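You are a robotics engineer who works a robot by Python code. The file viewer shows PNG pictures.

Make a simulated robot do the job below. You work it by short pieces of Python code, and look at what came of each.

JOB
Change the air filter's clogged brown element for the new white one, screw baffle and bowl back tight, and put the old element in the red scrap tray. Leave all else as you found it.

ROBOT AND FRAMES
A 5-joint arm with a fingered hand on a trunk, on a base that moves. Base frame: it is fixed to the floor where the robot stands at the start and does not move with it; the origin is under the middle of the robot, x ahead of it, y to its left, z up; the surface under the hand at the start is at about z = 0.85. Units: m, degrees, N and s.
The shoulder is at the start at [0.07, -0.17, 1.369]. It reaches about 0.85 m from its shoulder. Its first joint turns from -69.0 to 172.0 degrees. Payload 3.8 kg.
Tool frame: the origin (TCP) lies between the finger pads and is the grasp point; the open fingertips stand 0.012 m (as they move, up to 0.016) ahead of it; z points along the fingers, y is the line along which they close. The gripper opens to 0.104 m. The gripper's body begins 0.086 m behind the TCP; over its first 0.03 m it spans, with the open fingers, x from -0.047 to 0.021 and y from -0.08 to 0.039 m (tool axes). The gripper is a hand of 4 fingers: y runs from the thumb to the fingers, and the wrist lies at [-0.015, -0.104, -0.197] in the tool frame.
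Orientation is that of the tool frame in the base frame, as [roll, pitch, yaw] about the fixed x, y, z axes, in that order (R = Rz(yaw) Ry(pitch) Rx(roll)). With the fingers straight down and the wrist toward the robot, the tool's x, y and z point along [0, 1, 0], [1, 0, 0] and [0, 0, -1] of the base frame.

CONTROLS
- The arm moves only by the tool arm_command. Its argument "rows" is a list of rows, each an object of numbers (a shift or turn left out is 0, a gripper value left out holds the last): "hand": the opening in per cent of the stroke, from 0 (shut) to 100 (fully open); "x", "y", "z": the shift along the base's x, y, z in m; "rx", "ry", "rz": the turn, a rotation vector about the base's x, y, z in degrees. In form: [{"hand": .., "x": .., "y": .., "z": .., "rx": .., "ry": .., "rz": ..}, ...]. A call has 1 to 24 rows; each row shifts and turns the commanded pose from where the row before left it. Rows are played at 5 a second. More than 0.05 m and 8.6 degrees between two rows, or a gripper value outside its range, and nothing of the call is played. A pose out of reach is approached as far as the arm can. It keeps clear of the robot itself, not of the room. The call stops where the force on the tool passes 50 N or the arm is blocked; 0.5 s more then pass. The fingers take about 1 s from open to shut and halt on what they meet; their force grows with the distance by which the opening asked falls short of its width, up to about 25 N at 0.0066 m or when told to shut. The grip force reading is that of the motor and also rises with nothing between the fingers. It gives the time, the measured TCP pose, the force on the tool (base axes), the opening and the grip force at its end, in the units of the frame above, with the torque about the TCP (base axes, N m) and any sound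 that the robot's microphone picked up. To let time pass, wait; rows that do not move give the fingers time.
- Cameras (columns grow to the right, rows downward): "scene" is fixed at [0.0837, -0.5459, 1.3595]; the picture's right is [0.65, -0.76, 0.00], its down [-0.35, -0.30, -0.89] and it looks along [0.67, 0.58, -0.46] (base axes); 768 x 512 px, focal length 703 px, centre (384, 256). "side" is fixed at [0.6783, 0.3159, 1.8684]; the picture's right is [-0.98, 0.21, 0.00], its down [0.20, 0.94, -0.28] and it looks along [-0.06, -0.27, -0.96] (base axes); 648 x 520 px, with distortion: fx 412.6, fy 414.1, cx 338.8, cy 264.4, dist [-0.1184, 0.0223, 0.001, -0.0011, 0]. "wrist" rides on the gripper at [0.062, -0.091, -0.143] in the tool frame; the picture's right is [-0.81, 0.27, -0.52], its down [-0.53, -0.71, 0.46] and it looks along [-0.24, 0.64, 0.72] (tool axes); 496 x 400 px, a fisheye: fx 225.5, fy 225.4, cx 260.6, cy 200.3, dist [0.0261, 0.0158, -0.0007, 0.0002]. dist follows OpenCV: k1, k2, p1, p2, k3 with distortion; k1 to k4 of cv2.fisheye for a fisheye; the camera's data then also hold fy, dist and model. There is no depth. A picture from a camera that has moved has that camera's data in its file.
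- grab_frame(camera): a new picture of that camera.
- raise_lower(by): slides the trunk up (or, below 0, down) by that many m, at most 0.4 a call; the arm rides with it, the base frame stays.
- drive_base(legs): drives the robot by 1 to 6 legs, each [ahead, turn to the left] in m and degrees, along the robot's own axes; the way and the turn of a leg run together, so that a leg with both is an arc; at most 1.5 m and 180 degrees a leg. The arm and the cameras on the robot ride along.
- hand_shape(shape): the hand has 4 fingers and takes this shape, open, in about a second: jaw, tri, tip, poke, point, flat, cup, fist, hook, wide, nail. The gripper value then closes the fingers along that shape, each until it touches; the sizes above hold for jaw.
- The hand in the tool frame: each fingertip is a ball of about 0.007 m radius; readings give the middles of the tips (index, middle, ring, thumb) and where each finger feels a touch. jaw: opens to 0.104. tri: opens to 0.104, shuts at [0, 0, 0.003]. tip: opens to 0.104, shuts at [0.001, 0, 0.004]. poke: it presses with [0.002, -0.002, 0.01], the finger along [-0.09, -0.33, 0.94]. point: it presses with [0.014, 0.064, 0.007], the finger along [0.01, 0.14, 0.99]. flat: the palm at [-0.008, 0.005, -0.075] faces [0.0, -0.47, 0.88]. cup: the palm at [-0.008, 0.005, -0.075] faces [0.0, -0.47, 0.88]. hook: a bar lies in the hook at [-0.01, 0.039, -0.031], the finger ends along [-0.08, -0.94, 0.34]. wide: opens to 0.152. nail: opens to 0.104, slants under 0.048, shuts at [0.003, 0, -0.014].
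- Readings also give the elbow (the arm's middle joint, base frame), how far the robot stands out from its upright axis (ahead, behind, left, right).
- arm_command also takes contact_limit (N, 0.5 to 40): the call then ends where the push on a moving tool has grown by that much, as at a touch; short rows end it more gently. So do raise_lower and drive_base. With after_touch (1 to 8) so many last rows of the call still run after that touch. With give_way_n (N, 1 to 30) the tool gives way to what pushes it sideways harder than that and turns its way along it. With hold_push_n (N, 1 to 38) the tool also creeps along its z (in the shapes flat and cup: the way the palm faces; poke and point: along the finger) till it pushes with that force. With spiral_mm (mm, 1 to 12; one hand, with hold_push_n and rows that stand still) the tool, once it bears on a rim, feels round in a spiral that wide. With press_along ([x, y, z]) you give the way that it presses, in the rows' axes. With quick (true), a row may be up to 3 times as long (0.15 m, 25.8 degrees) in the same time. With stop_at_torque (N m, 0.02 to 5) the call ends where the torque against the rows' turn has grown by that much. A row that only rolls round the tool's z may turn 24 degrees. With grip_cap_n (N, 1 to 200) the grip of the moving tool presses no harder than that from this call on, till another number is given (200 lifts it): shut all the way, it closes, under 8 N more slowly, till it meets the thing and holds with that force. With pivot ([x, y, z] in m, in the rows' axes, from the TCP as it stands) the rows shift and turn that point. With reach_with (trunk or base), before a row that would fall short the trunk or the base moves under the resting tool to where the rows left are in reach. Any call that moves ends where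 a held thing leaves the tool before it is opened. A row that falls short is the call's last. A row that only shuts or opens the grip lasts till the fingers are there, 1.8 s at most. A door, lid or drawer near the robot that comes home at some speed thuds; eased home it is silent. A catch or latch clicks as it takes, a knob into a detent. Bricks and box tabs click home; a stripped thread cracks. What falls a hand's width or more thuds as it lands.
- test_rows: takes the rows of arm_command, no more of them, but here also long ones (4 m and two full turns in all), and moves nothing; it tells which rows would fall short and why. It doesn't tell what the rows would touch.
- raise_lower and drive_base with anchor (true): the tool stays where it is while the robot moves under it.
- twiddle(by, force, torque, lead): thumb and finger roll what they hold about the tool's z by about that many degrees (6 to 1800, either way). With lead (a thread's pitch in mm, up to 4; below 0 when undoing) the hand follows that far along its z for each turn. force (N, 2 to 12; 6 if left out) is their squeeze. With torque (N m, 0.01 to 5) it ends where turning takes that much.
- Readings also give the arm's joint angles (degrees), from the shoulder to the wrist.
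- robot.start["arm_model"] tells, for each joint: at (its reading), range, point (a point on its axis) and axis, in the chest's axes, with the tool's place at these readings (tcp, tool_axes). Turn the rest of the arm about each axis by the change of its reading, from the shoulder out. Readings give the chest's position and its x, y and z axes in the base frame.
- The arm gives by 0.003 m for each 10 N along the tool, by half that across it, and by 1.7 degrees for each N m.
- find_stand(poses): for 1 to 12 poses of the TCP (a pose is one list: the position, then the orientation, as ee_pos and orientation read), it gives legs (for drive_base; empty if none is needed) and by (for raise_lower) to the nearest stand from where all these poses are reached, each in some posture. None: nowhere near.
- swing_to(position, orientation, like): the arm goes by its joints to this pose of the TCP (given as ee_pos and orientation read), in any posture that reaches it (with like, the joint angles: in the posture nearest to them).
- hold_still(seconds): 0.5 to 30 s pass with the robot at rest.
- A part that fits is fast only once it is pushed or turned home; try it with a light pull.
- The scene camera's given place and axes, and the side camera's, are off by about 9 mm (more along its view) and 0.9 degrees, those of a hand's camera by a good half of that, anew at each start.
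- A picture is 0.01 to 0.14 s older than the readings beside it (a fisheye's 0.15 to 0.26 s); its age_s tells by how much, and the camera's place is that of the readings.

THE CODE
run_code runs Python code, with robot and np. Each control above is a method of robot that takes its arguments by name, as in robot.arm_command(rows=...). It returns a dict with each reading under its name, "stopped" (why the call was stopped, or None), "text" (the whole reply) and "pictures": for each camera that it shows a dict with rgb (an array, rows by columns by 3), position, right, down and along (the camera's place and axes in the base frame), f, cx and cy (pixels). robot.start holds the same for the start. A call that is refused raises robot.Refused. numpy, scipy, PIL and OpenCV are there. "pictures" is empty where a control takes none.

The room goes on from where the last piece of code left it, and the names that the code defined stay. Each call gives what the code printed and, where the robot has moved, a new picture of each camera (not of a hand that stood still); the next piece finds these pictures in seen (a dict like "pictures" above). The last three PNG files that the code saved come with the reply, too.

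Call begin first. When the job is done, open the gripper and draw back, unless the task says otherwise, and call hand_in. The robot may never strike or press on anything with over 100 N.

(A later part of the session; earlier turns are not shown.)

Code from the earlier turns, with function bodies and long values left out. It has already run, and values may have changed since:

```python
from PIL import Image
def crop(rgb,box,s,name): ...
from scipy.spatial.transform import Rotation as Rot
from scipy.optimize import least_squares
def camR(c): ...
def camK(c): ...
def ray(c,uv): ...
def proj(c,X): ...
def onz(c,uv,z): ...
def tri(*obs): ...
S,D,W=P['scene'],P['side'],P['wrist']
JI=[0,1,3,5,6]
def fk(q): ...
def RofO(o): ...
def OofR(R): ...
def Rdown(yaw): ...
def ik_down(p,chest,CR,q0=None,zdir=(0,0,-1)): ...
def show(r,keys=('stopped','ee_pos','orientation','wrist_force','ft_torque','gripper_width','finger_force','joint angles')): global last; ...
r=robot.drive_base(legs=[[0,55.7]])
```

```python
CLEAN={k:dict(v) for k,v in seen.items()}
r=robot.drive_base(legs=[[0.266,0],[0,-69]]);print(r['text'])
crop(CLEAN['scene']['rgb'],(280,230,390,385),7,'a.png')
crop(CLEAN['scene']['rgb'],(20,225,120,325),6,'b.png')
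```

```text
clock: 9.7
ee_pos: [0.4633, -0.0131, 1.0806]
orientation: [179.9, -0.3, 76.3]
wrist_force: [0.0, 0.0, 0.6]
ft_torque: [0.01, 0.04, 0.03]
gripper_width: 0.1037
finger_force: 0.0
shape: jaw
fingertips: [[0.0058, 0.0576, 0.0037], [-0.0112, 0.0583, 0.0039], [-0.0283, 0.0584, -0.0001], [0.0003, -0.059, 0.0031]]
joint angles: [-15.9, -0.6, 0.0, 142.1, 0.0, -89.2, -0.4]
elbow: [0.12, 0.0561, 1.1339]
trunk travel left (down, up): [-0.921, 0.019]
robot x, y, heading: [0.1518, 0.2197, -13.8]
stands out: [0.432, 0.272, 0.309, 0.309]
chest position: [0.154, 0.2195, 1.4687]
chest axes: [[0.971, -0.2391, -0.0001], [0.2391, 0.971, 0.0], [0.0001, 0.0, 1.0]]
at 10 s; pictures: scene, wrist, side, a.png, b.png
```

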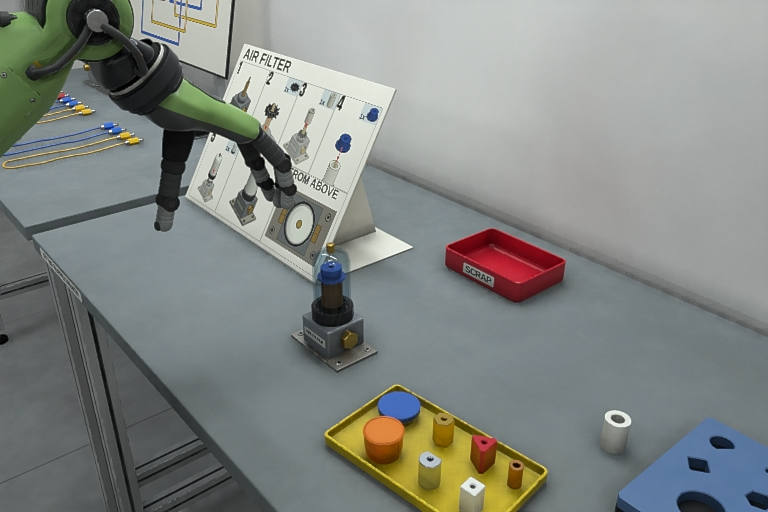

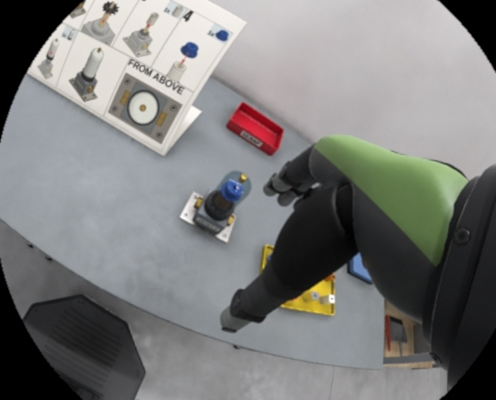

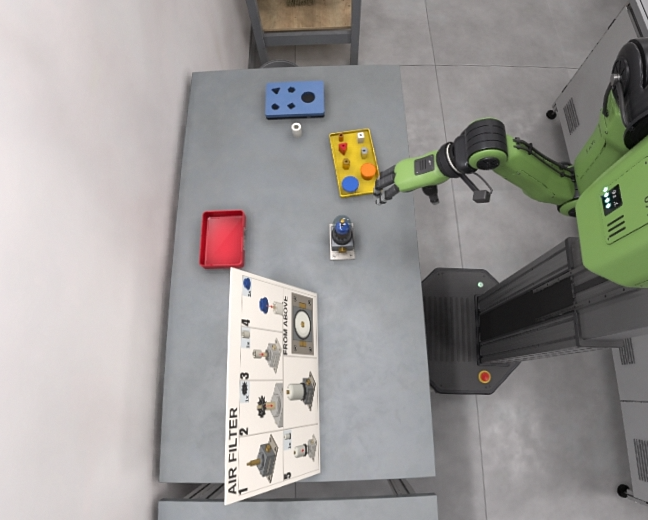

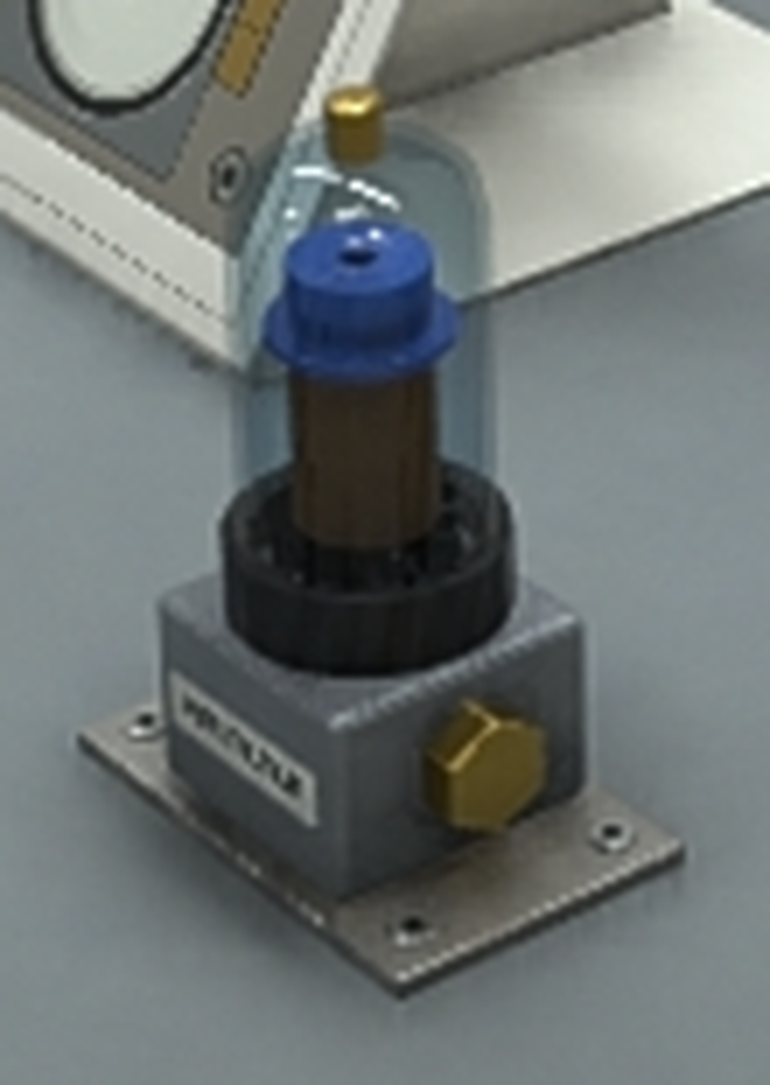

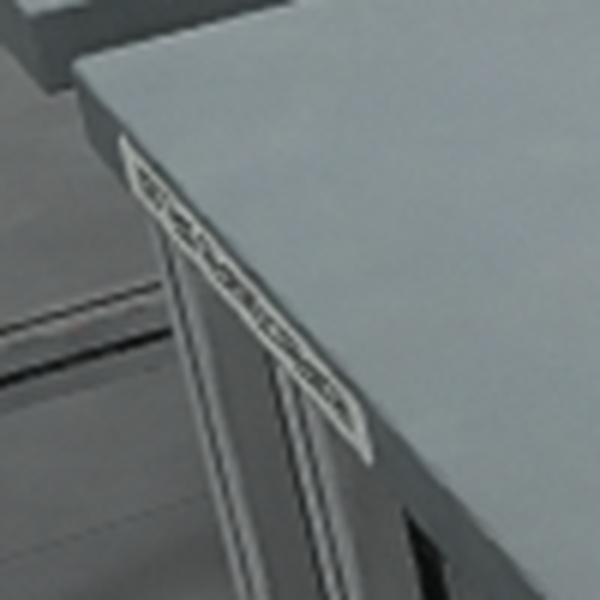

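```python
last=r
CHXY=np.array([0.153,0.2196]); HEAD=-13.83
def chest():
    return np.array([CHXY[0],CHXY[1],last['chest position'][2]]), Rot.from_euler('z',HEAD,degrees=True).as_matrix()
def yaw_at(p):
    c,CR=chest(); q,R,e=ik_down(np.array(p,float),c,CR,last['joint angles'])
    if e>0.5: print('IK err',e,p)
    return OofR(R)[2]
def fkpose(r):
    c=np.array([CHXY[0],CHXY[1],r['chest position'][2]]);CR=Rot.from_euler('z',HEAD,degrees=True).as_matrix()
    p,R=fk(r['joint angles']);return c+CR@p,CR@R
CMD=dict(p=np.array(r['ee_pos']),R=RofO(r['orientation']))
def mkrows(p0,R0,p1,step=0.02,hand=None,R1=None):
    p1=np.array(p1,float)
    Re=Rdown(yaw_at(p1)) if R1 is None else R1
    ang=np.degrees(np.linalg.norm(Rot.from_matrix(Re@R0.T).as_rotvec()))
    n=int(max(1,np.ceil(np.linalg.norm(p1-p0)/step),np.ceil(ang/4)))
    rows=[];pp=p0;Rp=R0
    for i in range(1,n+1):
        p=p0+(p1-p0)*i/n
        if R1 is None and R0[2,2]<-0.9995: R=Rdown(yaw_at(p))
        else: R=Rot.from_rotvec(Rot.from_matrix(Re@R0.T).as_rotvec()*i/n).as_matrix()@R0
        rv=np.degrees(Rot.from_matrix(R@Rp.T).as_rotvec());d=p-pp
        row=dict(x=float(d[0]),y=float(d[1]),z=float(d[2]),rx=float(rv[0]),ry=float(rv[1]),rz=float(rv[2]))
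        if hand is not None: row['hand']=hand
        rows.append(row);pp=p;Rp=R
    return rows,pp,Rp
def goto(p,step=0.02,hand=None,R1=None,quiet=False,**kw):
    global last
    rows,pp,Rp=mkrows(CMD['p'],CMD['R'],p,step,hand,R1)
    for i in range(0,len(rows),24):
        r=robot.arm_command(rows=rows[i:i+24],**kw); last=r
        if r['stopped']: break
    if r['stopped']: CMD.update(p=np.array(r['ee_pos']),R=RofO(r['orientation']))
    else: CMD.update(p=pp,R=Rp)
    if not quiet:
        show(r); print('   cmd',CMD['p'],'yaw %.1f'%OofR(CMD['R'])[2],'meas-cmd mm',((np.array(r['ee_pos'])-CMD['p'])*1000).round(1),'fk-cmd',((fkpose(r)[0]-CMD['p'])*1000).round(1),'chest z',r['chest position'][2])
    return r
r=robot.hand_shape(shape='tip');print(r['text']);last=r
r=goto([0.54,-0.029,1.06]);print(r['text'])
```

```text
clock: 10.6
ee_pos: [0.4634, -0.013, 1.0807]
orientation: [179.9, -0.3, 76.4]
wrist_force: [0.1, 0.4, -1.0]
ft_torque: [0.0, 0.02, -0.01]
gripper_width: 0.1033
finger_force: 0.1
shape: tip
fingertips: [[0.0003, 0.058, 0.0038], [-0.0093, -0.0042, -0.0421], [-0.0251, -0.0067, -0.0501], [0.0003, -0.059, 0.0031]]
joint angles: [-15.9, -0.5, 0.0, 142.2, 0.0, -89.3, -0.4]
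elbow: [0.1194, 0.0579, 1.1338]
trunk travel left (down, up): [-0.921, 0.019]
robot x, y, heading: [0.1518, 0.2197, -13.8]
stands out: [0.423, 0.272, 0.309, 0.309]
chest position: [0.1538, 0.2193, 1.4687]
chest axes: [[0.9713, -0.2379, 0.0001], [0.2379, 0.9713, 0.0002], [-0.0001, -0.0001, 1.0]]
stopped: None | ee_pos: [0.5395, -0.0283, 1.0602] | orientation: [180.0, 0.1, 77.6] | wrist_force: [-0.9, -1.0, -0.7] | ft_torque: [0.04, -0.01, -0.04] | gripper_width: 0.104 | finger_force: 0.0 | joint angles: [-4.1, -0.9, 0.0, 127.0, 0.0, -85.9, -1.8]
   cmd [ 0.54  -0.029  1.06 ] yaw 77.4 meas-cmd mm [-0.5  0.7  0.2] fk-cmd [-1.8 -0.3 -0.2] chest z 1.4687
clock: 12.2
ee_pos: [0.5395, -0.0283, 1.0602]
orientation: [180.0, 0.1, 77.6]
wrist_force: [-0.9, -1.0, -0.7]
ft_torque: [0.04, -0.01, -0.04]
gripper_width: 0.104
finger_force: 0.0
shape: tip
fingertips: [[-0.0006, 0.0581, 0.0022], [-0.0096, -0.0046, -0.047], [-0.0247, -0.0075, -0.055], [0.0, -0.0607, 0.0014]]
joint angles: [-4.1, -0.9, 0.0, 127.0, 0.0, -85.9, -1.8]
elbow: [0.1896, 0.0463, 1.1301]
joints allow a turn about the tool's z of: [0.0, 0.0]
trunk travel left (down, up): [-0.921, 0.019]
robot x, y, heading: [0.1518, 0.2197, -13.8]
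stands out: [0.5, 0.272, 0.309, 0.309]
chest position: [0.1535, 0.2194, 1.4687]
chest axes: [[0.9712, -0.2381, 0.0003], [0.2381, 0.9712, 0.0001], [-0.0003, -0.0001, 1.0]]
at 12 s; pictures: scene, wrist, side
```

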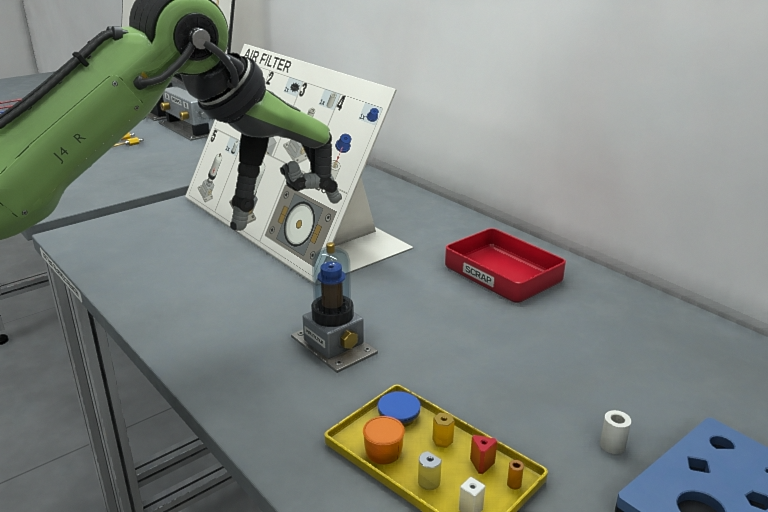

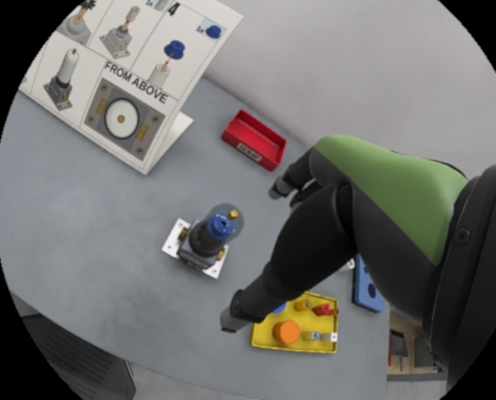

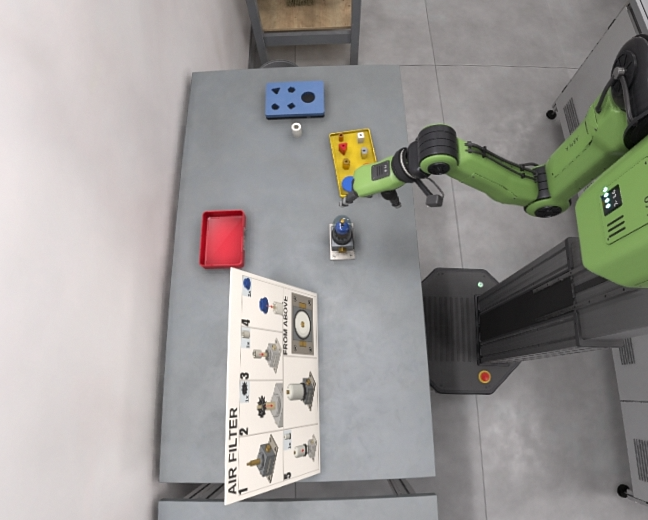

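```python
VIEWS=[]
def snap(tag,r=None):
    r=r or last
    pics={}
    for k in ('wrist','scene','side'):
        g=robot.grab_frame(camera=k); pics[k]=g['pictures'][k]
    v=dict(tag=tag,pics=pics,r=g if 'ee_pos' in g else r,cmd=dict(p=CMD['p'].copy(),R=CMD['R'].copy()))
    VIEWS.append(v);return v
v=snap('v0'); print(v['r']['text'])
for p in ([0.593,-0.029,1.035],[0.66,-0.10,1.04],[0.62,-0.12,0.95],[0.56,-0.13,0.97],[0.58,-0.26,0.99],[0.64,-0.33,0.97]):
    goto(p,step=0.025); robot.hold_still(seconds=0.5); snap(str(p))
def sheet(ims,name,cols=3):
    ims=[i if isinstance(i,Image.Image) else Image.fromarray(np.asarray(i)) for i in ims]
    w=max(i.width for i in ims);h=max(i.height for i in ims);rows=(len(ims)+cols-1)//cols
    o=Image.new('RGB',(w*cols,h*rows))
    for k,i in enumerate(ims): o.paste(i,((k%cols)*w,(k//cols)*h))
    o.save(name)
sheet([v['pics']['wrist']['rgb'] for v in VIEWS[1:]],'a.png')
```

```text
clock: 12.2
ee_pos: [0.5395, -0.0283, 1.0602]
orientation: [180.0, 0.1, 77.6]
wrist_force: [-0.9, -1.0, -0.7]
ft_torque: [0.04, -0.01, -0.04]
gripper_width: 0.104
finger_force: 0.0
shape: tip
fingertips: [[-0.0006, 0.0581, 0.0022], [-0.0096, -0.0046, -0.047], [-0.0247, -0.0075, -0.055], [0.0, -0.0607, 0.0014]]
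joint angles: [-4.1, -0.9, 0.0, 127.0, 0.0, -85.9, -1.8]
elbow: [0.1896, 0.0463, 1.1301]
joints allow a turn about the tool's z of: [0.0, 0.0]
trunk travel left (down, up): [-0.921, 0.019]
robot x, y, heading: [0.1518, 0.2197, -13.8]
stands out: [0.5, 0.272, 0.309, 0.309]
chest position: [0.1535, 0.2194, 1.4687]
chest axes: [[0.9712, -0.2381, 0.0003], [0.2381, 0.9712, 0.0001], [-0.0003, -0.0001, 1.0]]
stopped: None | ee_pos: [0.5908, -0.0273, 1.0348] | orientation: [-179.9, -0.1, 79.7] | wrist_force: [0.0, 0.0, 0.1] | ft_torque: [0.01, -0.01, -0.01] | gripper_width: 0.104 | finger_force: 0.1 | joint angles: [2.5, -2.6, 0.0, 114.3, 0.0, -80.1, -4.2]
   cmd [ 0.593 -0.029  1.035] yaw 79.8 meas-cmd mm [-2.2  1.7 -0.2] fk-cmd [-3.3  0.4 -0.2] chest z 1.4687
stopped: None | ee_pos: [0.6592, -0.099, 1.0394] | orientation: [-179.8, 0.1, 70.0] | wrist_force: [-0.1, 0.5, -0.3] | ft_torque: [0.03, -0.02, -0.01] | gripper_width: 0.104 | finger_force: 0.0 | joint angles: [15.6, 4.1, 0.0, 98.1, 0.0, -77.1, 6.4]
   cmd [ 0.66 -0.1   1.04] yaw 69.9 meas-cmd mm [-0.8  1.  -0.6] fk-cmd [-2.9  0.  -0.3] chest z 1.4687
stopped: None | ee_pos: [0.62, -0.12, 0.95] | orientation: [-179.8, 0.4, 66.1] | wrist_force: [-0.5, 0.1, 0.3] | ft_torque: [-0.02, 0.01, -0.03] | gripper_width: 0.104 | finger_force: 0.1 | joint angles: [7.6, 7.1, 0.0, 90.1, 0.0, -61.5, 11.5]
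   cmd [ 0.62 -0.12  0.95] yaw 65.9 meas-cmd mm [0. 0. 0.] fk-cmd [-1.3 -0.9 -0.1] chest z 1.4687
stopped: None | ee_pos: [0.5612, -0.1289, 0.9715] | orientation: [179.9, 0.0, 60.9] | wrist_force: [-0.2, 0.6, 0.2] | ft_torque: [-0.02, -0.02, 0.0] | gripper_width: 0.104 | finger_force: 0.0 | joint angles: [-1.6, 11.5, 0.0, 104.5, 0.0, -67.5, 19.4]
   cmd [ 0.56 -0.13  0.97] yaw 60.8 meas-cmd mm [1.2 1.1 1.5] fk-cmd [-0.9  0.5  1.2] chest z 1.4684
stopped: None | ee_pos: [0.5786, -0.2588, 0.9906] | orientation: [-179.9, 0.2, 38.9] | wrist_force: [0.3, 0.4, -0.1] | ft_torque: [0.02, 0.0, 0.0] | gripper_width: 0.104 | finger_force: 0.0 | joint angles: [9.6, 22.9, 0.0, 90.4, 0.0, -70.8, 39.4]
   cmd [ 0.58 -0.26  0.99] yaw 38.8 meas-cmd mm [-1.4  1.2  0.6] fk-cmd [-2.6  0.1 -0.3] chest z 1.4684
stopped: None | ee_pos: [0.6404, -0.3299, 0.9698] | orientation: [-179.9, 0.1, 36.9] | wrist_force: [-0.1, 0.9, -0.7] | ft_torque: [0.01, -0.01, -0.01] | gripper_width: 0.104 | finger_force: 0.1 | joint angles: [26.5, 22.6, 0.0, 60.5, 0.0, -57.1, 34.6]
   cmd [ 0.64 -0.33  0.97] yaw 36.9 meas-cmd mm [ 0.4  0.1 -0.2] fk-cmd [-2.2 -0.9  1.5] chest z 1.469
at 23 s; pictures: scene, wrist, side, a.png
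```

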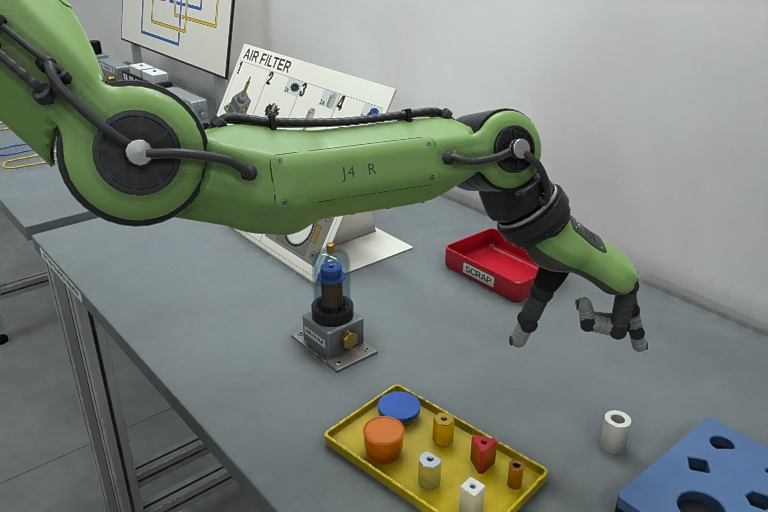

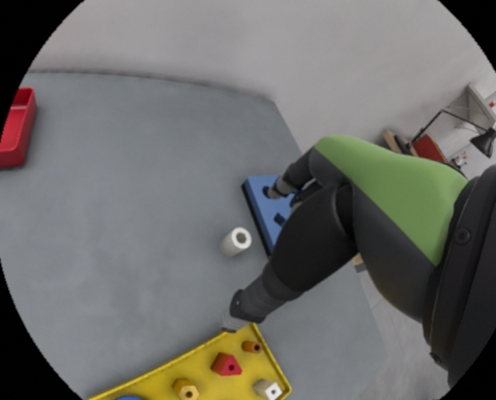

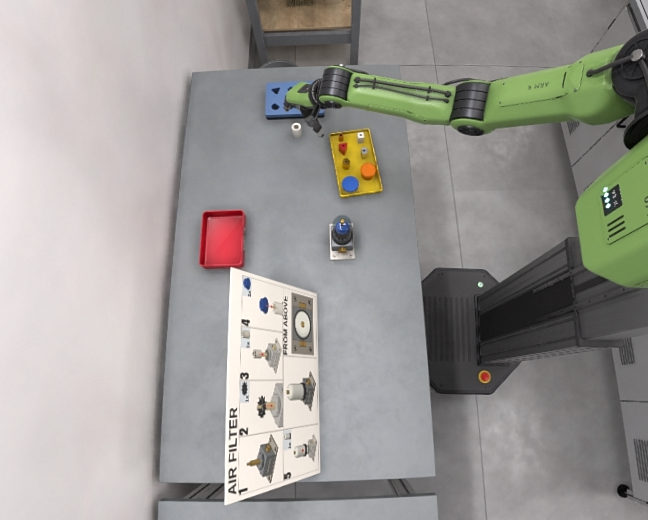

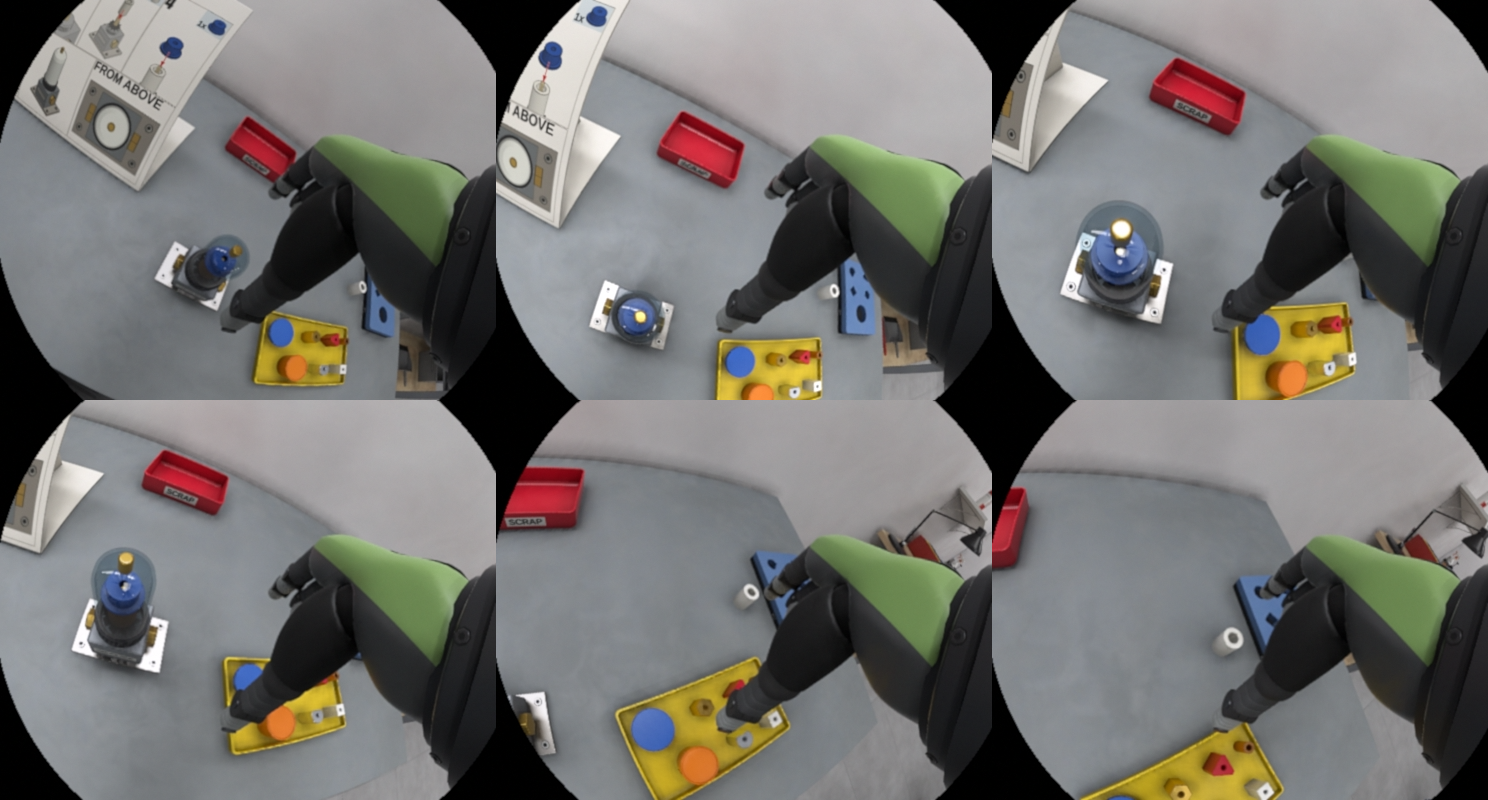

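```python
from PIL import ImageDraw
def zoom(rgb,box,s,marks=None,grid=10):
    im=Image.fromarray(np.asarray(rgb)).crop(box); im=im.resize((int(im.width*s),int(im.height*s)),Image.BICUBIC)
    d=ImageDraw.Draw(im)
    if grid:
        for x in range((box[0]//grid+1)*grid,box[2],grid):
            X=(x+.5-box[0])*s; d.line([X,0,X,8],fill=(255,255,0)); d.text((X-8,9),str(x),fill=(255,255,0))
        for y in range((box[1]//grid+1)*grid,box[3],grid):
            Y=(y+.5-box[1])*s; d.line([0,Y,8,Y],fill=(255,255,0)); d.text((9,Y-5),str(y),fill=(255,255,0))
    for m in (marks if marks is not None else []):
        X=(m[0]+.5-box[0])*s;Y=(m[1]+.5-box[1])*s
        d.line([X-4,Y,X+4,Y],fill=(255,0,255));d.line([X,Y-4,X,Y+4],fill=(255,0,255))
    return im
def blob(rgb,uv,rad,kind='dark'):
    a=np.asarray(rgb).astype(float);u,v=uv
    for it in range(4):
        Y,X=np.mgrid[0:a.shape[0],0:a.shape[1]]
        m=(X-u)**2+(Y-v)**2<=rad**2
        if kind=='dark': g=-a.mean(2)
        elif kind=='bright': g=a.mean(2)
        elif kind=='blue': g=a[...,2]-a[...,0]
        elif kind=='gold': g=a[...,0]-a[...,2]
        gv=g[m];t=(gv.max()+np.median(gv))/2 if kind!='blue' else (gv.max()+gv.min())/2
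        w=np.clip(gv-t,0,None)
        if kind=='blue': w=(w>0)*1.
        u,v=(w*X[m]).sum()/w.sum(),(w*Y[m]).sum()/w.sum()
    return np.array([u,v])
cen=[(200,245),(205,265),(135,315),(125,265),(122,215)]
ims=[zoom(VIEWS[i]['pics']['wrist']['rgb'],(c[0]-65,c[1]-70,c[0]+65,c[1]+65),4) for i,c in enumerate(cen)]
sheet(ims,'a.png')
```

```text
at 23 s; pictures: a.png
```

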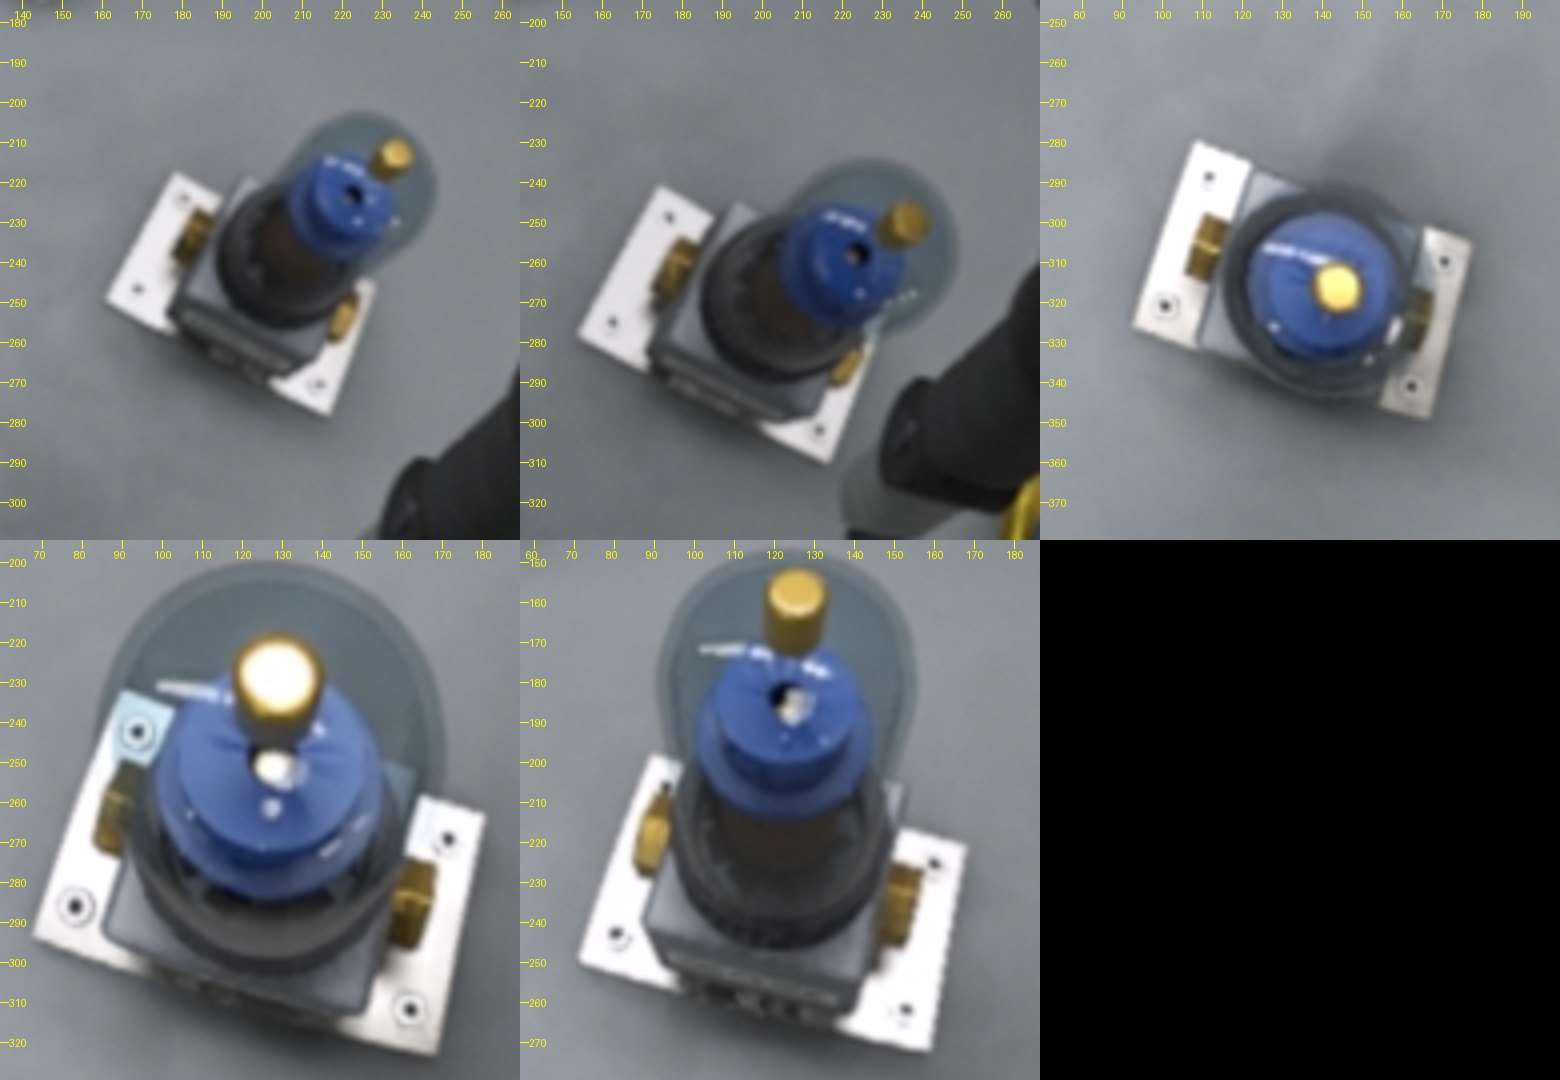

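```python
def pic(k):
    return CLEAN[k] if isinstance(k,str) else VIEWS[k]['pics']['wrist']
OBS={ # name: (kind, rad, {view:uv})
'sA':('dark',3,{0:(180.3,224.2),1:(176.9,248.9),2:(111.7,288.8),3:(93.8,242.3),'side':(334,256)}),
'sB':('dark',3,{0:(168.9,246.8),1:(162.7,275.2),2:(100.8,321),3:(78.3,286),4:(80.5,242.9),'scene':(300.4,332.6),'side':(351,255)}),
'sC':('dark',3,{2:(170.6,309.9),3:(171.5,269.2),4:(160.2,225.3),5:(41,301),'scene':(366.8,348.4)}),
'sD':('dark',3,{0:(214.3,270.7),1:(214.2,302),2:(162.3,341),3:(162,311.9),4:(153,261.9),5:(48,344),'scene':(338.4,361.8)}),
'drain':(None,0,{0:(233.5,213),1:(236.8,249.3),2:(144,316.3),3:(129,228.4),4:(125.5,157.7),'scene':(329.9,243.7),'side':(342.3,219.8)}),
'hole':(None,0,{0:(222.7,223.2),1:(223.7,258.2),4:(123.2,184),'scene':(330.4,266.1)}),
'el':('dark',5,{2:(338,291),5:(255,193),6:(240,238),'scene':(617.5,418),'side':(296,126)}),
'hex':('gold',5,{0:(121,118),1:(113,127),2:(18,161),'scene':(299,224),'side':(303,324)}),
'white':('dark',3,{0:(334,337),1:(342,370),2:(321,386),3:(360,359),4:(340,310),5:(279,319),6:(273,392),'scene':(472,486),'side':(360.5,135)}),
'yel':('dark',3,{0:(307,306),1:(315,338),2:(284,360),3:(318,331),5:(210,308),6:(190,394),'scene':(443,418),'side':(346,161)}),
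'red':('dark',3,{0:(328,309),1:(335,340),2:(309,357),3:(344,324),6:(231,367),'scene':(483,440),'side':(343,145.5)}),
}
O2={};ims=[]
for n,(kind,rad,d) in OBS.items():
    O2[n]={}
    for k,uv in d.items():
        u=np.array(uv,float) if kind is None else blob(pic(k)['rgb'],uv,rad if k!='side' else rad*.7,kind)
        O2[n][k]=u
        b=(int(u[0])-12,int(u[1])-12,int(u[0])+13,int(u[1])+13)
        im=zoom(pic(k)['rgb'],b,5,[u],grid=0);ImageDraw.Draw(im).text((2,2),f'{n} {k}',fill=(0,255,0));ims.append(im)
sheet(ims,'a.png',11)
```

```text
at 23 s; pictures: a.png
```

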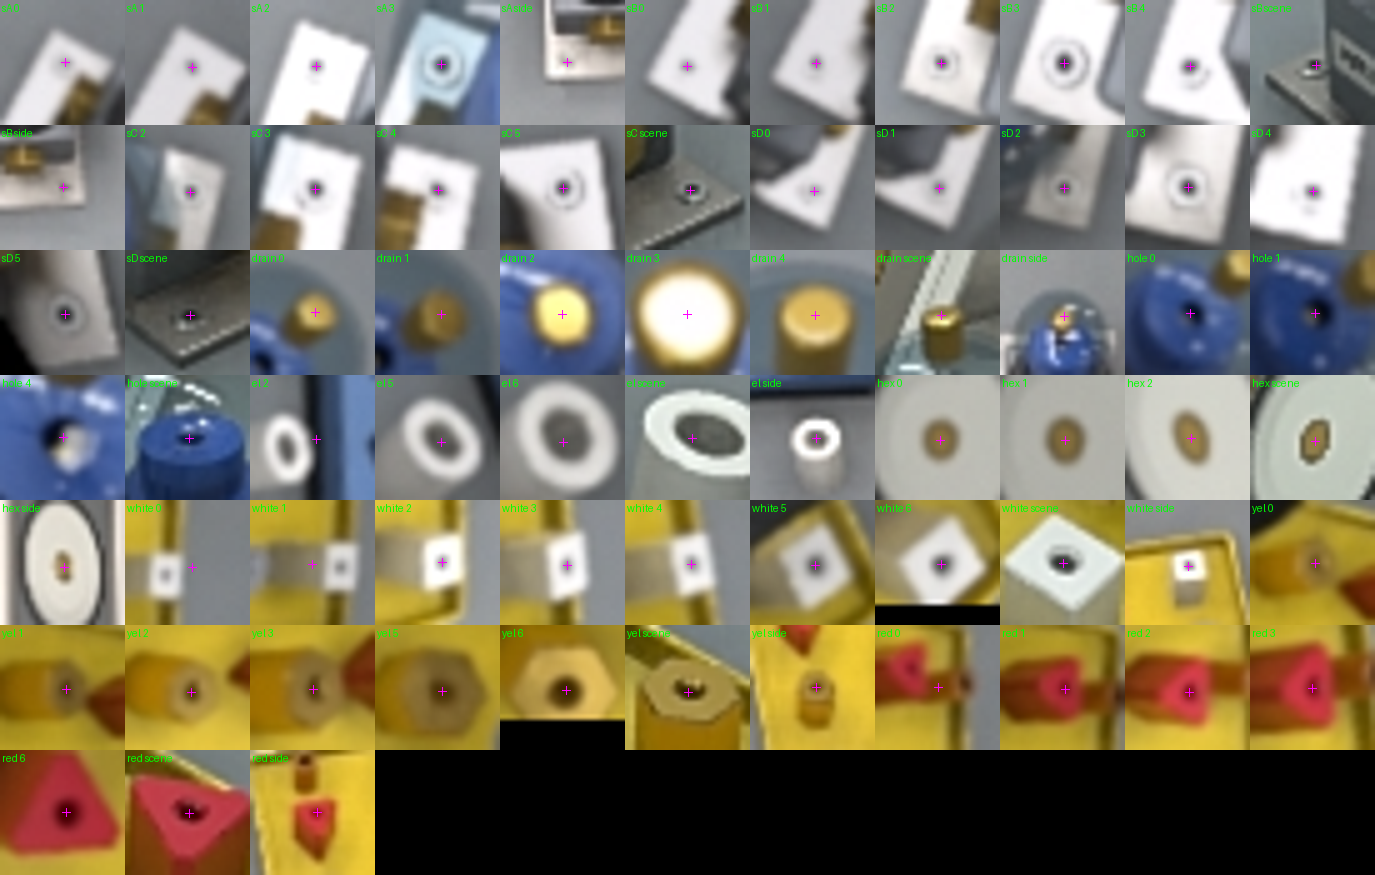

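```python
O2['el'][2]+= [-6,2]; O2['white'][0]+=[-5.5,1.7]; O2['white'][1]+=[5.6,.6]; O2['red'][0]+=[-5.5,-3.7]; O2['el']['scene']+=[.6,-.5]
O2['sB']['scene']=np.array([300.4,332.6])
# nominal wrist mount from readings
ms=[]
for v in VIEWS:
    c=v['pics']['wrist'];R=RofO(v['r']['orientation']);p=np.array(v['r']['ee_pos'])
    ms.append((R.T@(c['position']-p),camR(c)@R))
    print(ms[-1][0],ms[-1][1].round(3).ravel())
MP=np.mean([m[0] for m in ms],0);MR=Rot.from_matrix([m[1] for m in ms]).mean().as_matrix()
def rv(x): return Rot.from_rotvec(np.radians(x)).as_matrix()
def setcam(c,pos,M):
    c=dict(c);c['position']=pos;c['right'],c['down'],c['along']=M;return c
def wcam(p,R,dw,base=None):
    return setcam(base or W,p+R@(MP+dw[:3]/1000),rv(dw[3:])@MR@R.T)
def fcam(c,d): return setcam(c,c['position']+d[:3]/1000,rv(d[3:])@camR(c))
def vpose(v):
    p=.6*np.array(v['r']['ee_pos'])+.4*v['cmd']['p']
    R=Rot.from_matrix([RofO(v['r']['orientation']),v['cmd']['R']]).mean(weights=[.7,.3]).as_matrix()
    return p,R
def BA(O2,extra=None):
    names=list(O2);nv=len(VIEWS);VP=[vpose(v) for v in VIEWS]
    X0=np.array([tri(*[(pic(k),u) for k,u in O2[n].items()])[0] for n in names])
    def cams(x):
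        C={'scene':fcam(S,x[6:12]),'side':fcam(D,x[12:18])}
        for i in range(nv):
            d=x[18+6*i:24+6*i];C[i]=wcam(VP[i][0]+d[:3]/1000,rv(d[3:])@VP[i][1],x[:6])
        return C
    def f(x):
        C=cams(x);X=X0+x[18+6*nv:].reshape(-1,3)/1000;res=[]
        for n,Xi in zip(names,X):
            for k,u in O2[n].items(): res+=list((proj(C[k],Xi)-u)/0.4)
        res+=list(x[:18]/np.array([3,3,3,.35,.35,.35]+[6,6,6,.6,.6,.6]*2))
        res+=list(x[18:18+6*nv]/np.tile([.6,.6,.6,.12,.12,.12],nv))
        if extra: res+=list(extra(C,dict(zip(names,X))))
        return np.array(res)
    s=least_squares(f,np.zeros(18+6*nv+3*len(names)),loss='soft_l1')
    cov=np.linalg.inv(s.jac.T@s.jac);sd=np.sqrt(np.diag(cov))
    X=X0+s.x[18+6*nv:].reshape(-1,3)/1000;C=cams(s.x)
    print('wrist',s.x[:6].round(2),sd[:6].round(2));print('scene',s.x[6:12].round(2),sd[6:12].round(2));print('side',s.x[12:18].round(2))
    for i,n in enumerate(names): print(n,X[i],sd[18+6*nv+3*i:21+6*nv+3*i].round(1),[round(float(np.linalg.norm(proj(C[k],X[i])-u)),1) for k,u in O2[n].items()])
    return s.x,dict(zip(names,X)),C
xc,PT,CC=BA(O2)
```

```text
[ 0.0627 -0.091  -0.1433] [-0.811  0.276 -0.516 -0.533 -0.713  0.456 -0.242  0.645  0.725]
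[ 0.0625 -0.091  -0.1443] [-0.811  0.275 -0.517 -0.532 -0.714  0.455 -0.244  0.644  0.725]
[ 0.062  -0.0915 -0.1423] [-0.81   0.274 -0.518 -0.533 -0.713  0.456 -0.244  0.645  0.724]
[ 0.0613 -0.0918 -0.143 ] [-0.813  0.275 -0.513 -0.53  -0.715  0.457 -0.241  0.643  0.727]
[ 0.0629 -0.0917 -0.1448] [-0.809  0.277 -0.518 -0.534 -0.715  0.451 -0.246  0.642  0.726]
[ 0.0619 -0.09   -0.1431] [-0.812  0.275 -0.516 -0.531 -0.714  0.456 -0.243  0.644  0.725]
[ 0.0603 -0.0919 -0.144 ] [-0.811  0.273 -0.518 -0.532 -0.714  0.456 -0.245  0.645  0.724]
wrist [-4.38  2.75  1.52 -0.52 -0.1   0.62] [2.18 1.99 3.19 0.23 0.2  0.27]
scene [-11.59  -7.88   5.14  -0.2   -0.51   0.34] [4.05 3.07 4.48 0.28 0.3  0.25]
side [ 1.44  5.29  1.69  0.04 -0.08  0.56]
sA [0.6261 0.0101 0.8639] [2.3 2.2 4. ] [0.1, 0.2, 0.1, 0.1, 0.5]
sB [0.5829 0.0172 0.8634] [2.1 2.1 3.8] [0.2, 0.1, 0.3, 0.1, 0.1, 0.1, 0.5]
sC [ 0.6124 -0.0706  0.8635] [2.1 2.  3.7] [0.1, 0.1, 0.2, 0.0, 0.1]
sD [ 0.5692 -0.0633  0.8635] [2.  1.9 3.7] [0.0, 0.2, 0.2, 0.0, 0.1, 0.2, 0.3]
drain [ 0.5974 -0.027   0.9995] [2.  2.1 3.4] [0.0, 0.3, 0.3, 0.0, 0.2, 0.3, 0.2]
hole [ 0.597  -0.0268  0.9699] [2.1 2.1 3.5] [0.1, 0.2, 0.3, 0.1]
el [ 0.657  -0.3708  0.8908] [2.4 2.3 3.8] [0.4, 0.7, 0.2, 0.5, 0.1]
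hex [0.7319 0.1746 0.9185] [2.9 3.  4.1] [0.2, 0.1, 0.1, 0.1, 0.1]
white [ 0.4863 -0.3114  0.8881] [1.7 1.6 3.7] [0.2, 0.2, 0.2, 0.2, 0.2, 0.1, 0.1, 0.2, 0.3]
yel [ 0.5431 -0.2374  0.8884] [1.8 1.7 3.6] [0.2, 0.1, 0.2, 0.1, 0.2, 0.5, 0.2, 0.1]
red [ 0.5411 -0.2874  0.8885] [1.9 1.7 3.6] [0.2, 0.1, 0.1, 0.1, 0.2, 0.1, 0.2]
at 23 s; pictures: none, as the robot has not moved
```

```python
SC=CC['scene'];DC=CC['side'];DW=xc[:6]
def circ(c,X,rad):
    o=np.array(c['position']);d=X-o;d/=np.linalg.norm(d);a=np.cross(d,[0,0,1.]);a/=np.linalg.norm(a);b=np.cross(d,a)
    t=np.linspace(0,2*np.pi,40)[:,None];return proj(c,X+rad*(np.cos(t)*a+np.sin(t)*b))
def drawpoly(im,box,s,uv,col=(255,0,255)):
    d=ImageDraw.Draw(im);d.line([tuple(((u[0]+.5-box[0])*s,(u[1]+.5-box[1])*s)) for u in uv],fill=col)
ims=[]
for i,v in enumerate(VIEWS):
    p,R=vpose(v)
    for k in (0,3):
        X=p+R@np.array(v['r']['fingertips'][k]);u=proj(SC,X);b=(int(u[0])-20,int(u[1])-25,int(u[0])+20,int(u[1])+15)
        im=zoom(v['pics']['scene']['rgb'],b,7,[u],grid=0);drawpoly(im,b,7,circ(SC,X,.007));ims.append(im)
v=VIEWS[3];p,R=vpose(v)
for k in (0,3):
    X=p+R@np.array(v['r']['fingertips'][k]);u=proj(CC[3],X);b=(int(u[0])-20,int(u[1])-20,int(u[0])+20,int(u[1])+20)
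    im=zoom(v['pics']['wrist']['rgb'],b,7,[u],grid=0);drawpoly(im,b,7,circ(CC[3],X,.007));ims.append(im)
sheet(ims,'a.png',4)
```

```text
at 23 s; pictures: a.png
```

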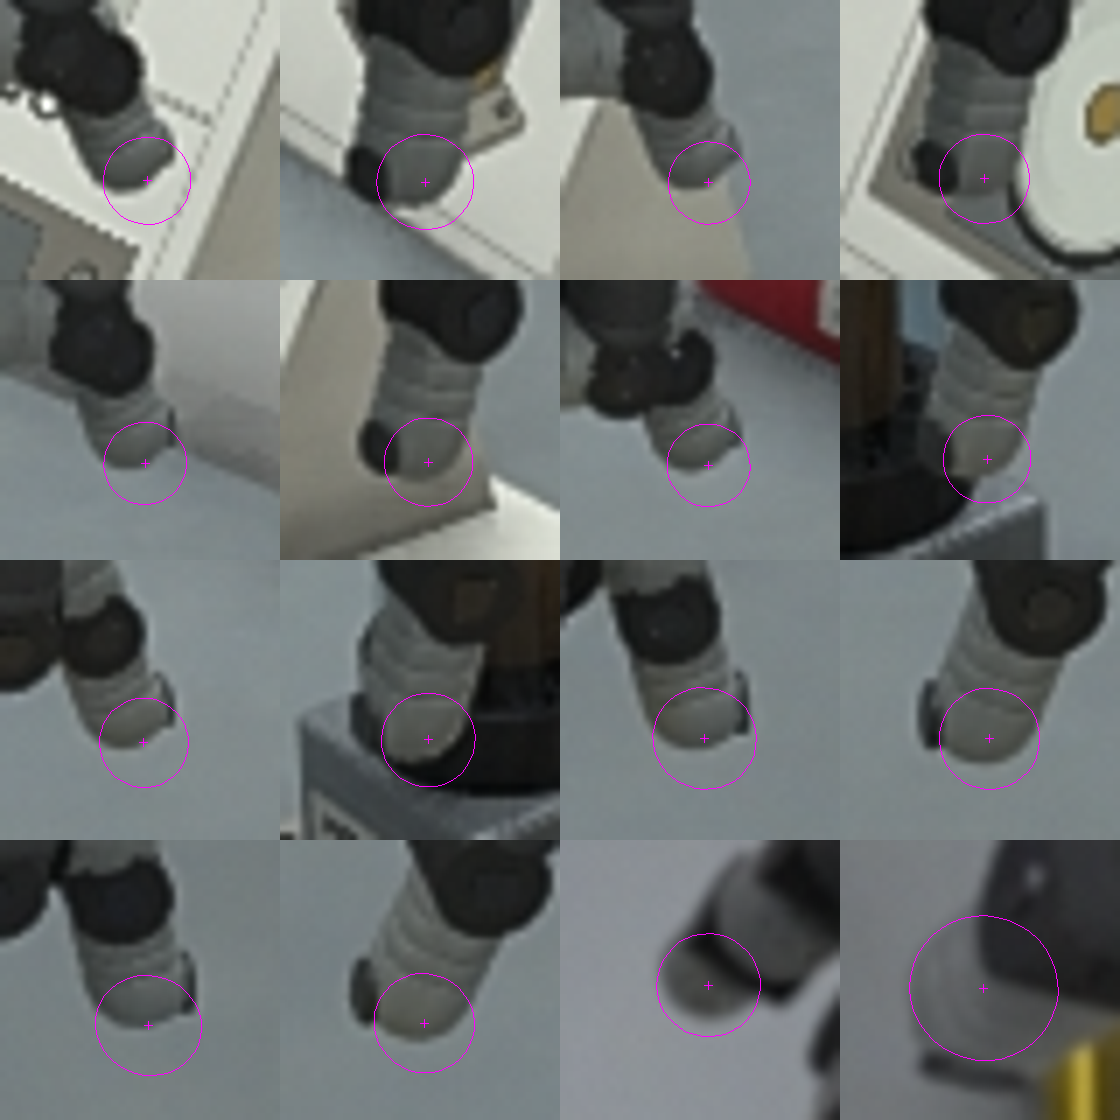

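```python
goto([0.70,-0.19,0.97],hand=0,step=0.025)
goto([0.70,-0.19,0.885],step=0.02)
r=robot.hold_still(seconds=0.6);print(r['text']);last=r
snap('closed')
r=goto([0.70,-0.19,0.85],step=0.002,contact_limit=2.5);print(r['text'])
r=robot.hold_still(seconds=0.6);print(r['text']);last=r
```

```text
stopped: None | ee_pos: [0.7, -0.1908, 0.9703] | orientation: [-179.8, 0.0, 59.5] | wrist_force: [0.3, 0.4, -0.3] | ft_torque: [0.0, 0.04, 0.01] | gripper_width: 0.0506 | finger_force: 0.0 | joint angles: [25.4, 10.2, 0.0, 67.8, 0.0, -57.6, 15.3]
   cmd [ 0.7  -0.19  0.97] yaw 59.7 meas-cmd mm [ 0.  -0.8  0.3] fk-cmd [-1.6 -2.1  0.2] chest z 1.4685
stopped: None | ee_pos: [0.7016, -0.1898, 0.8827] | orientation: [-179.7, 0.1, 61.6] | wrist_force: [0.1, 0.0, 0.7] | ft_torque: [0.02, -0.02, -0.01] | gripper_width: 0.0002 | finger_force: 24.9 | joint angles: [30.5, 8.7, 0.0, 41.7, 0.0, -36.3, 12.5]
   cmd [ 0.7   -0.19   0.885] yaw 61.7 meas-cmd mm [ 1.6  0.2 -2.3] fk-cmd [ 0.6 -0.7 -0.7] chest z 1.4685
clock: 28.9
ee_pos: [0.7015, -0.1901, 0.8826]
orientation: [-179.7, 0.1, 61.6]
wrist_force: [-0.3, 0.2, -0.6]
mean force: [-0.15, 0.13, 0.1]
ft_torque: [-0.02, 0.0, 0.03]
gripper_width: 0.0002
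finger_force: 24.8
shape: tip
fingertips: [[0.0013, 0.003, 0.0047], [-0.0086, -0.0037, -0.0517], [-0.0253, -0.0057, -0.0599], [-0.004, -0.0052, 0.0034]]
joint angles: [30.5, 8.7, 0.0, 41.6, 0.0, -36.2, 12.5]
elbow: [0.3601, -0.0575, 1.1935]
trunk travel left (down, up): [-0.921, 0.019]
robot x, y, heading: [0.1518, 0.2197, -13.8]
stands out: [0.673, 0.272, 0.309, 0.319]
chest position: [0.1538, 0.2195, 1.4685]
chest axes: [[0.9712, -0.2381, 0.0], [0.2381, 0.9712, 0.0002], [0.0, -0.0002, 1.0]]
stopped: stopped in row 15: the force on the tool changed by as much as was asked; the commanded pose now lies on the row's line, as far along as the tool got | ee_pos: [0.701, -0.1904, 0.8606] | orientation: [-179.8, 0.0, 62.1] | wrist_force: [0.3, -0.2, 0.6] | ft_torque: [0.0, 0.04, -0.02] | gripper_width: 0.0002 | finger_force: 25.0 | joint angles: [34.6, 8.4, 0.0, 29.0, 0.0, -27.7, 11.6]
   cmd [ 0.701  -0.1904  0.8606] yaw 62.1 meas-cmd mm [0. 0. 0.] fk-cmd [-1.9 -0.6  0.3] chest z 1.4685
clock: 32.8
ee_pos: [0.701, -0.1904, 0.8606]
orientation: [-179.8, 0.0, 62.1]
wrist_force: [0.3, -0.2, 0.6]
ft_torque: [0.0, 0.04, -0.02]
gripper_width: 0.0002
finger_force: 25.0
shape: tip
fingertips: [[0.0027, -0.0032, 0.0028], [-0.0095, -0.0046, -0.0467], [-0.0248, -0.0067, -0.0563], [-0.0081, -0.0004, 0.0012]]
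joint angles: [34.6, 8.4, 0.0, 29.0, 0.0, -27.7, 11.6]
elbow: [0.3806, -0.0599, 1.2079]
joints allow a turn about the tool's z of: [0.0, 0.0]
trunk travel left (down, up): [-0.921, 0.019]
robot x, y, heading: [0.1518, 0.2197, -13.8]
stands out: [0.673, 0.272, 0.309, 0.319]
chest position: [0.1536, 0.2197, 1.4685]
chest axes: [[0.9712, -0.2381, 0.0001], [0.2381, 0.9712, 0.0001], [-0.0001, -0.0001, 1.0]]
stopped in row 15: the force on the tool changed by as much as was asked; the commanded pose now lies on the row's line, as far along as the tool got
clock: 33.7
ee_pos: [0.7009, -0.1905, 0.8606]
orientation: [-179.8, 0.0, 62.1]
wrist_force: [0.2, -0.3, 1.2]
mean force: [0.06, 0.16, 0.88]
ft_torque: [-0.01, 0.0, 0.01]
gripper_width: 0.0002
finger_force: 24.8
shape: tip
fingertips: [[0.0027, -0.0032, 0.0028], [-0.0095, -0.0046, -0.0467], [-0.0248, -0.0067, -0.0563], [-0.0072, 0.0005, 0.0002]]
joint angles: [34.6, 8.4, 0.0, 29.0, 0.0, -27.7, 11.6]
elbow: [0.3806, -0.0599, 1.2079]
trunk travel left (down, up): [-0.921, 0.019]
robot x, y, heading: [0.1518, 0.2197, -13.8]
stands out: [0.673, 0.272, 0.309, 0.319]
chest position: [0.1537, 0.2197, 1.4685]
chest axes: [[0.9713, -0.238, 0.0001], [0.238, 0.9713, 0.0001], [-0.0001, 0.0, 1.0]]
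at 34 s; pictures: scene, wrist, side
```

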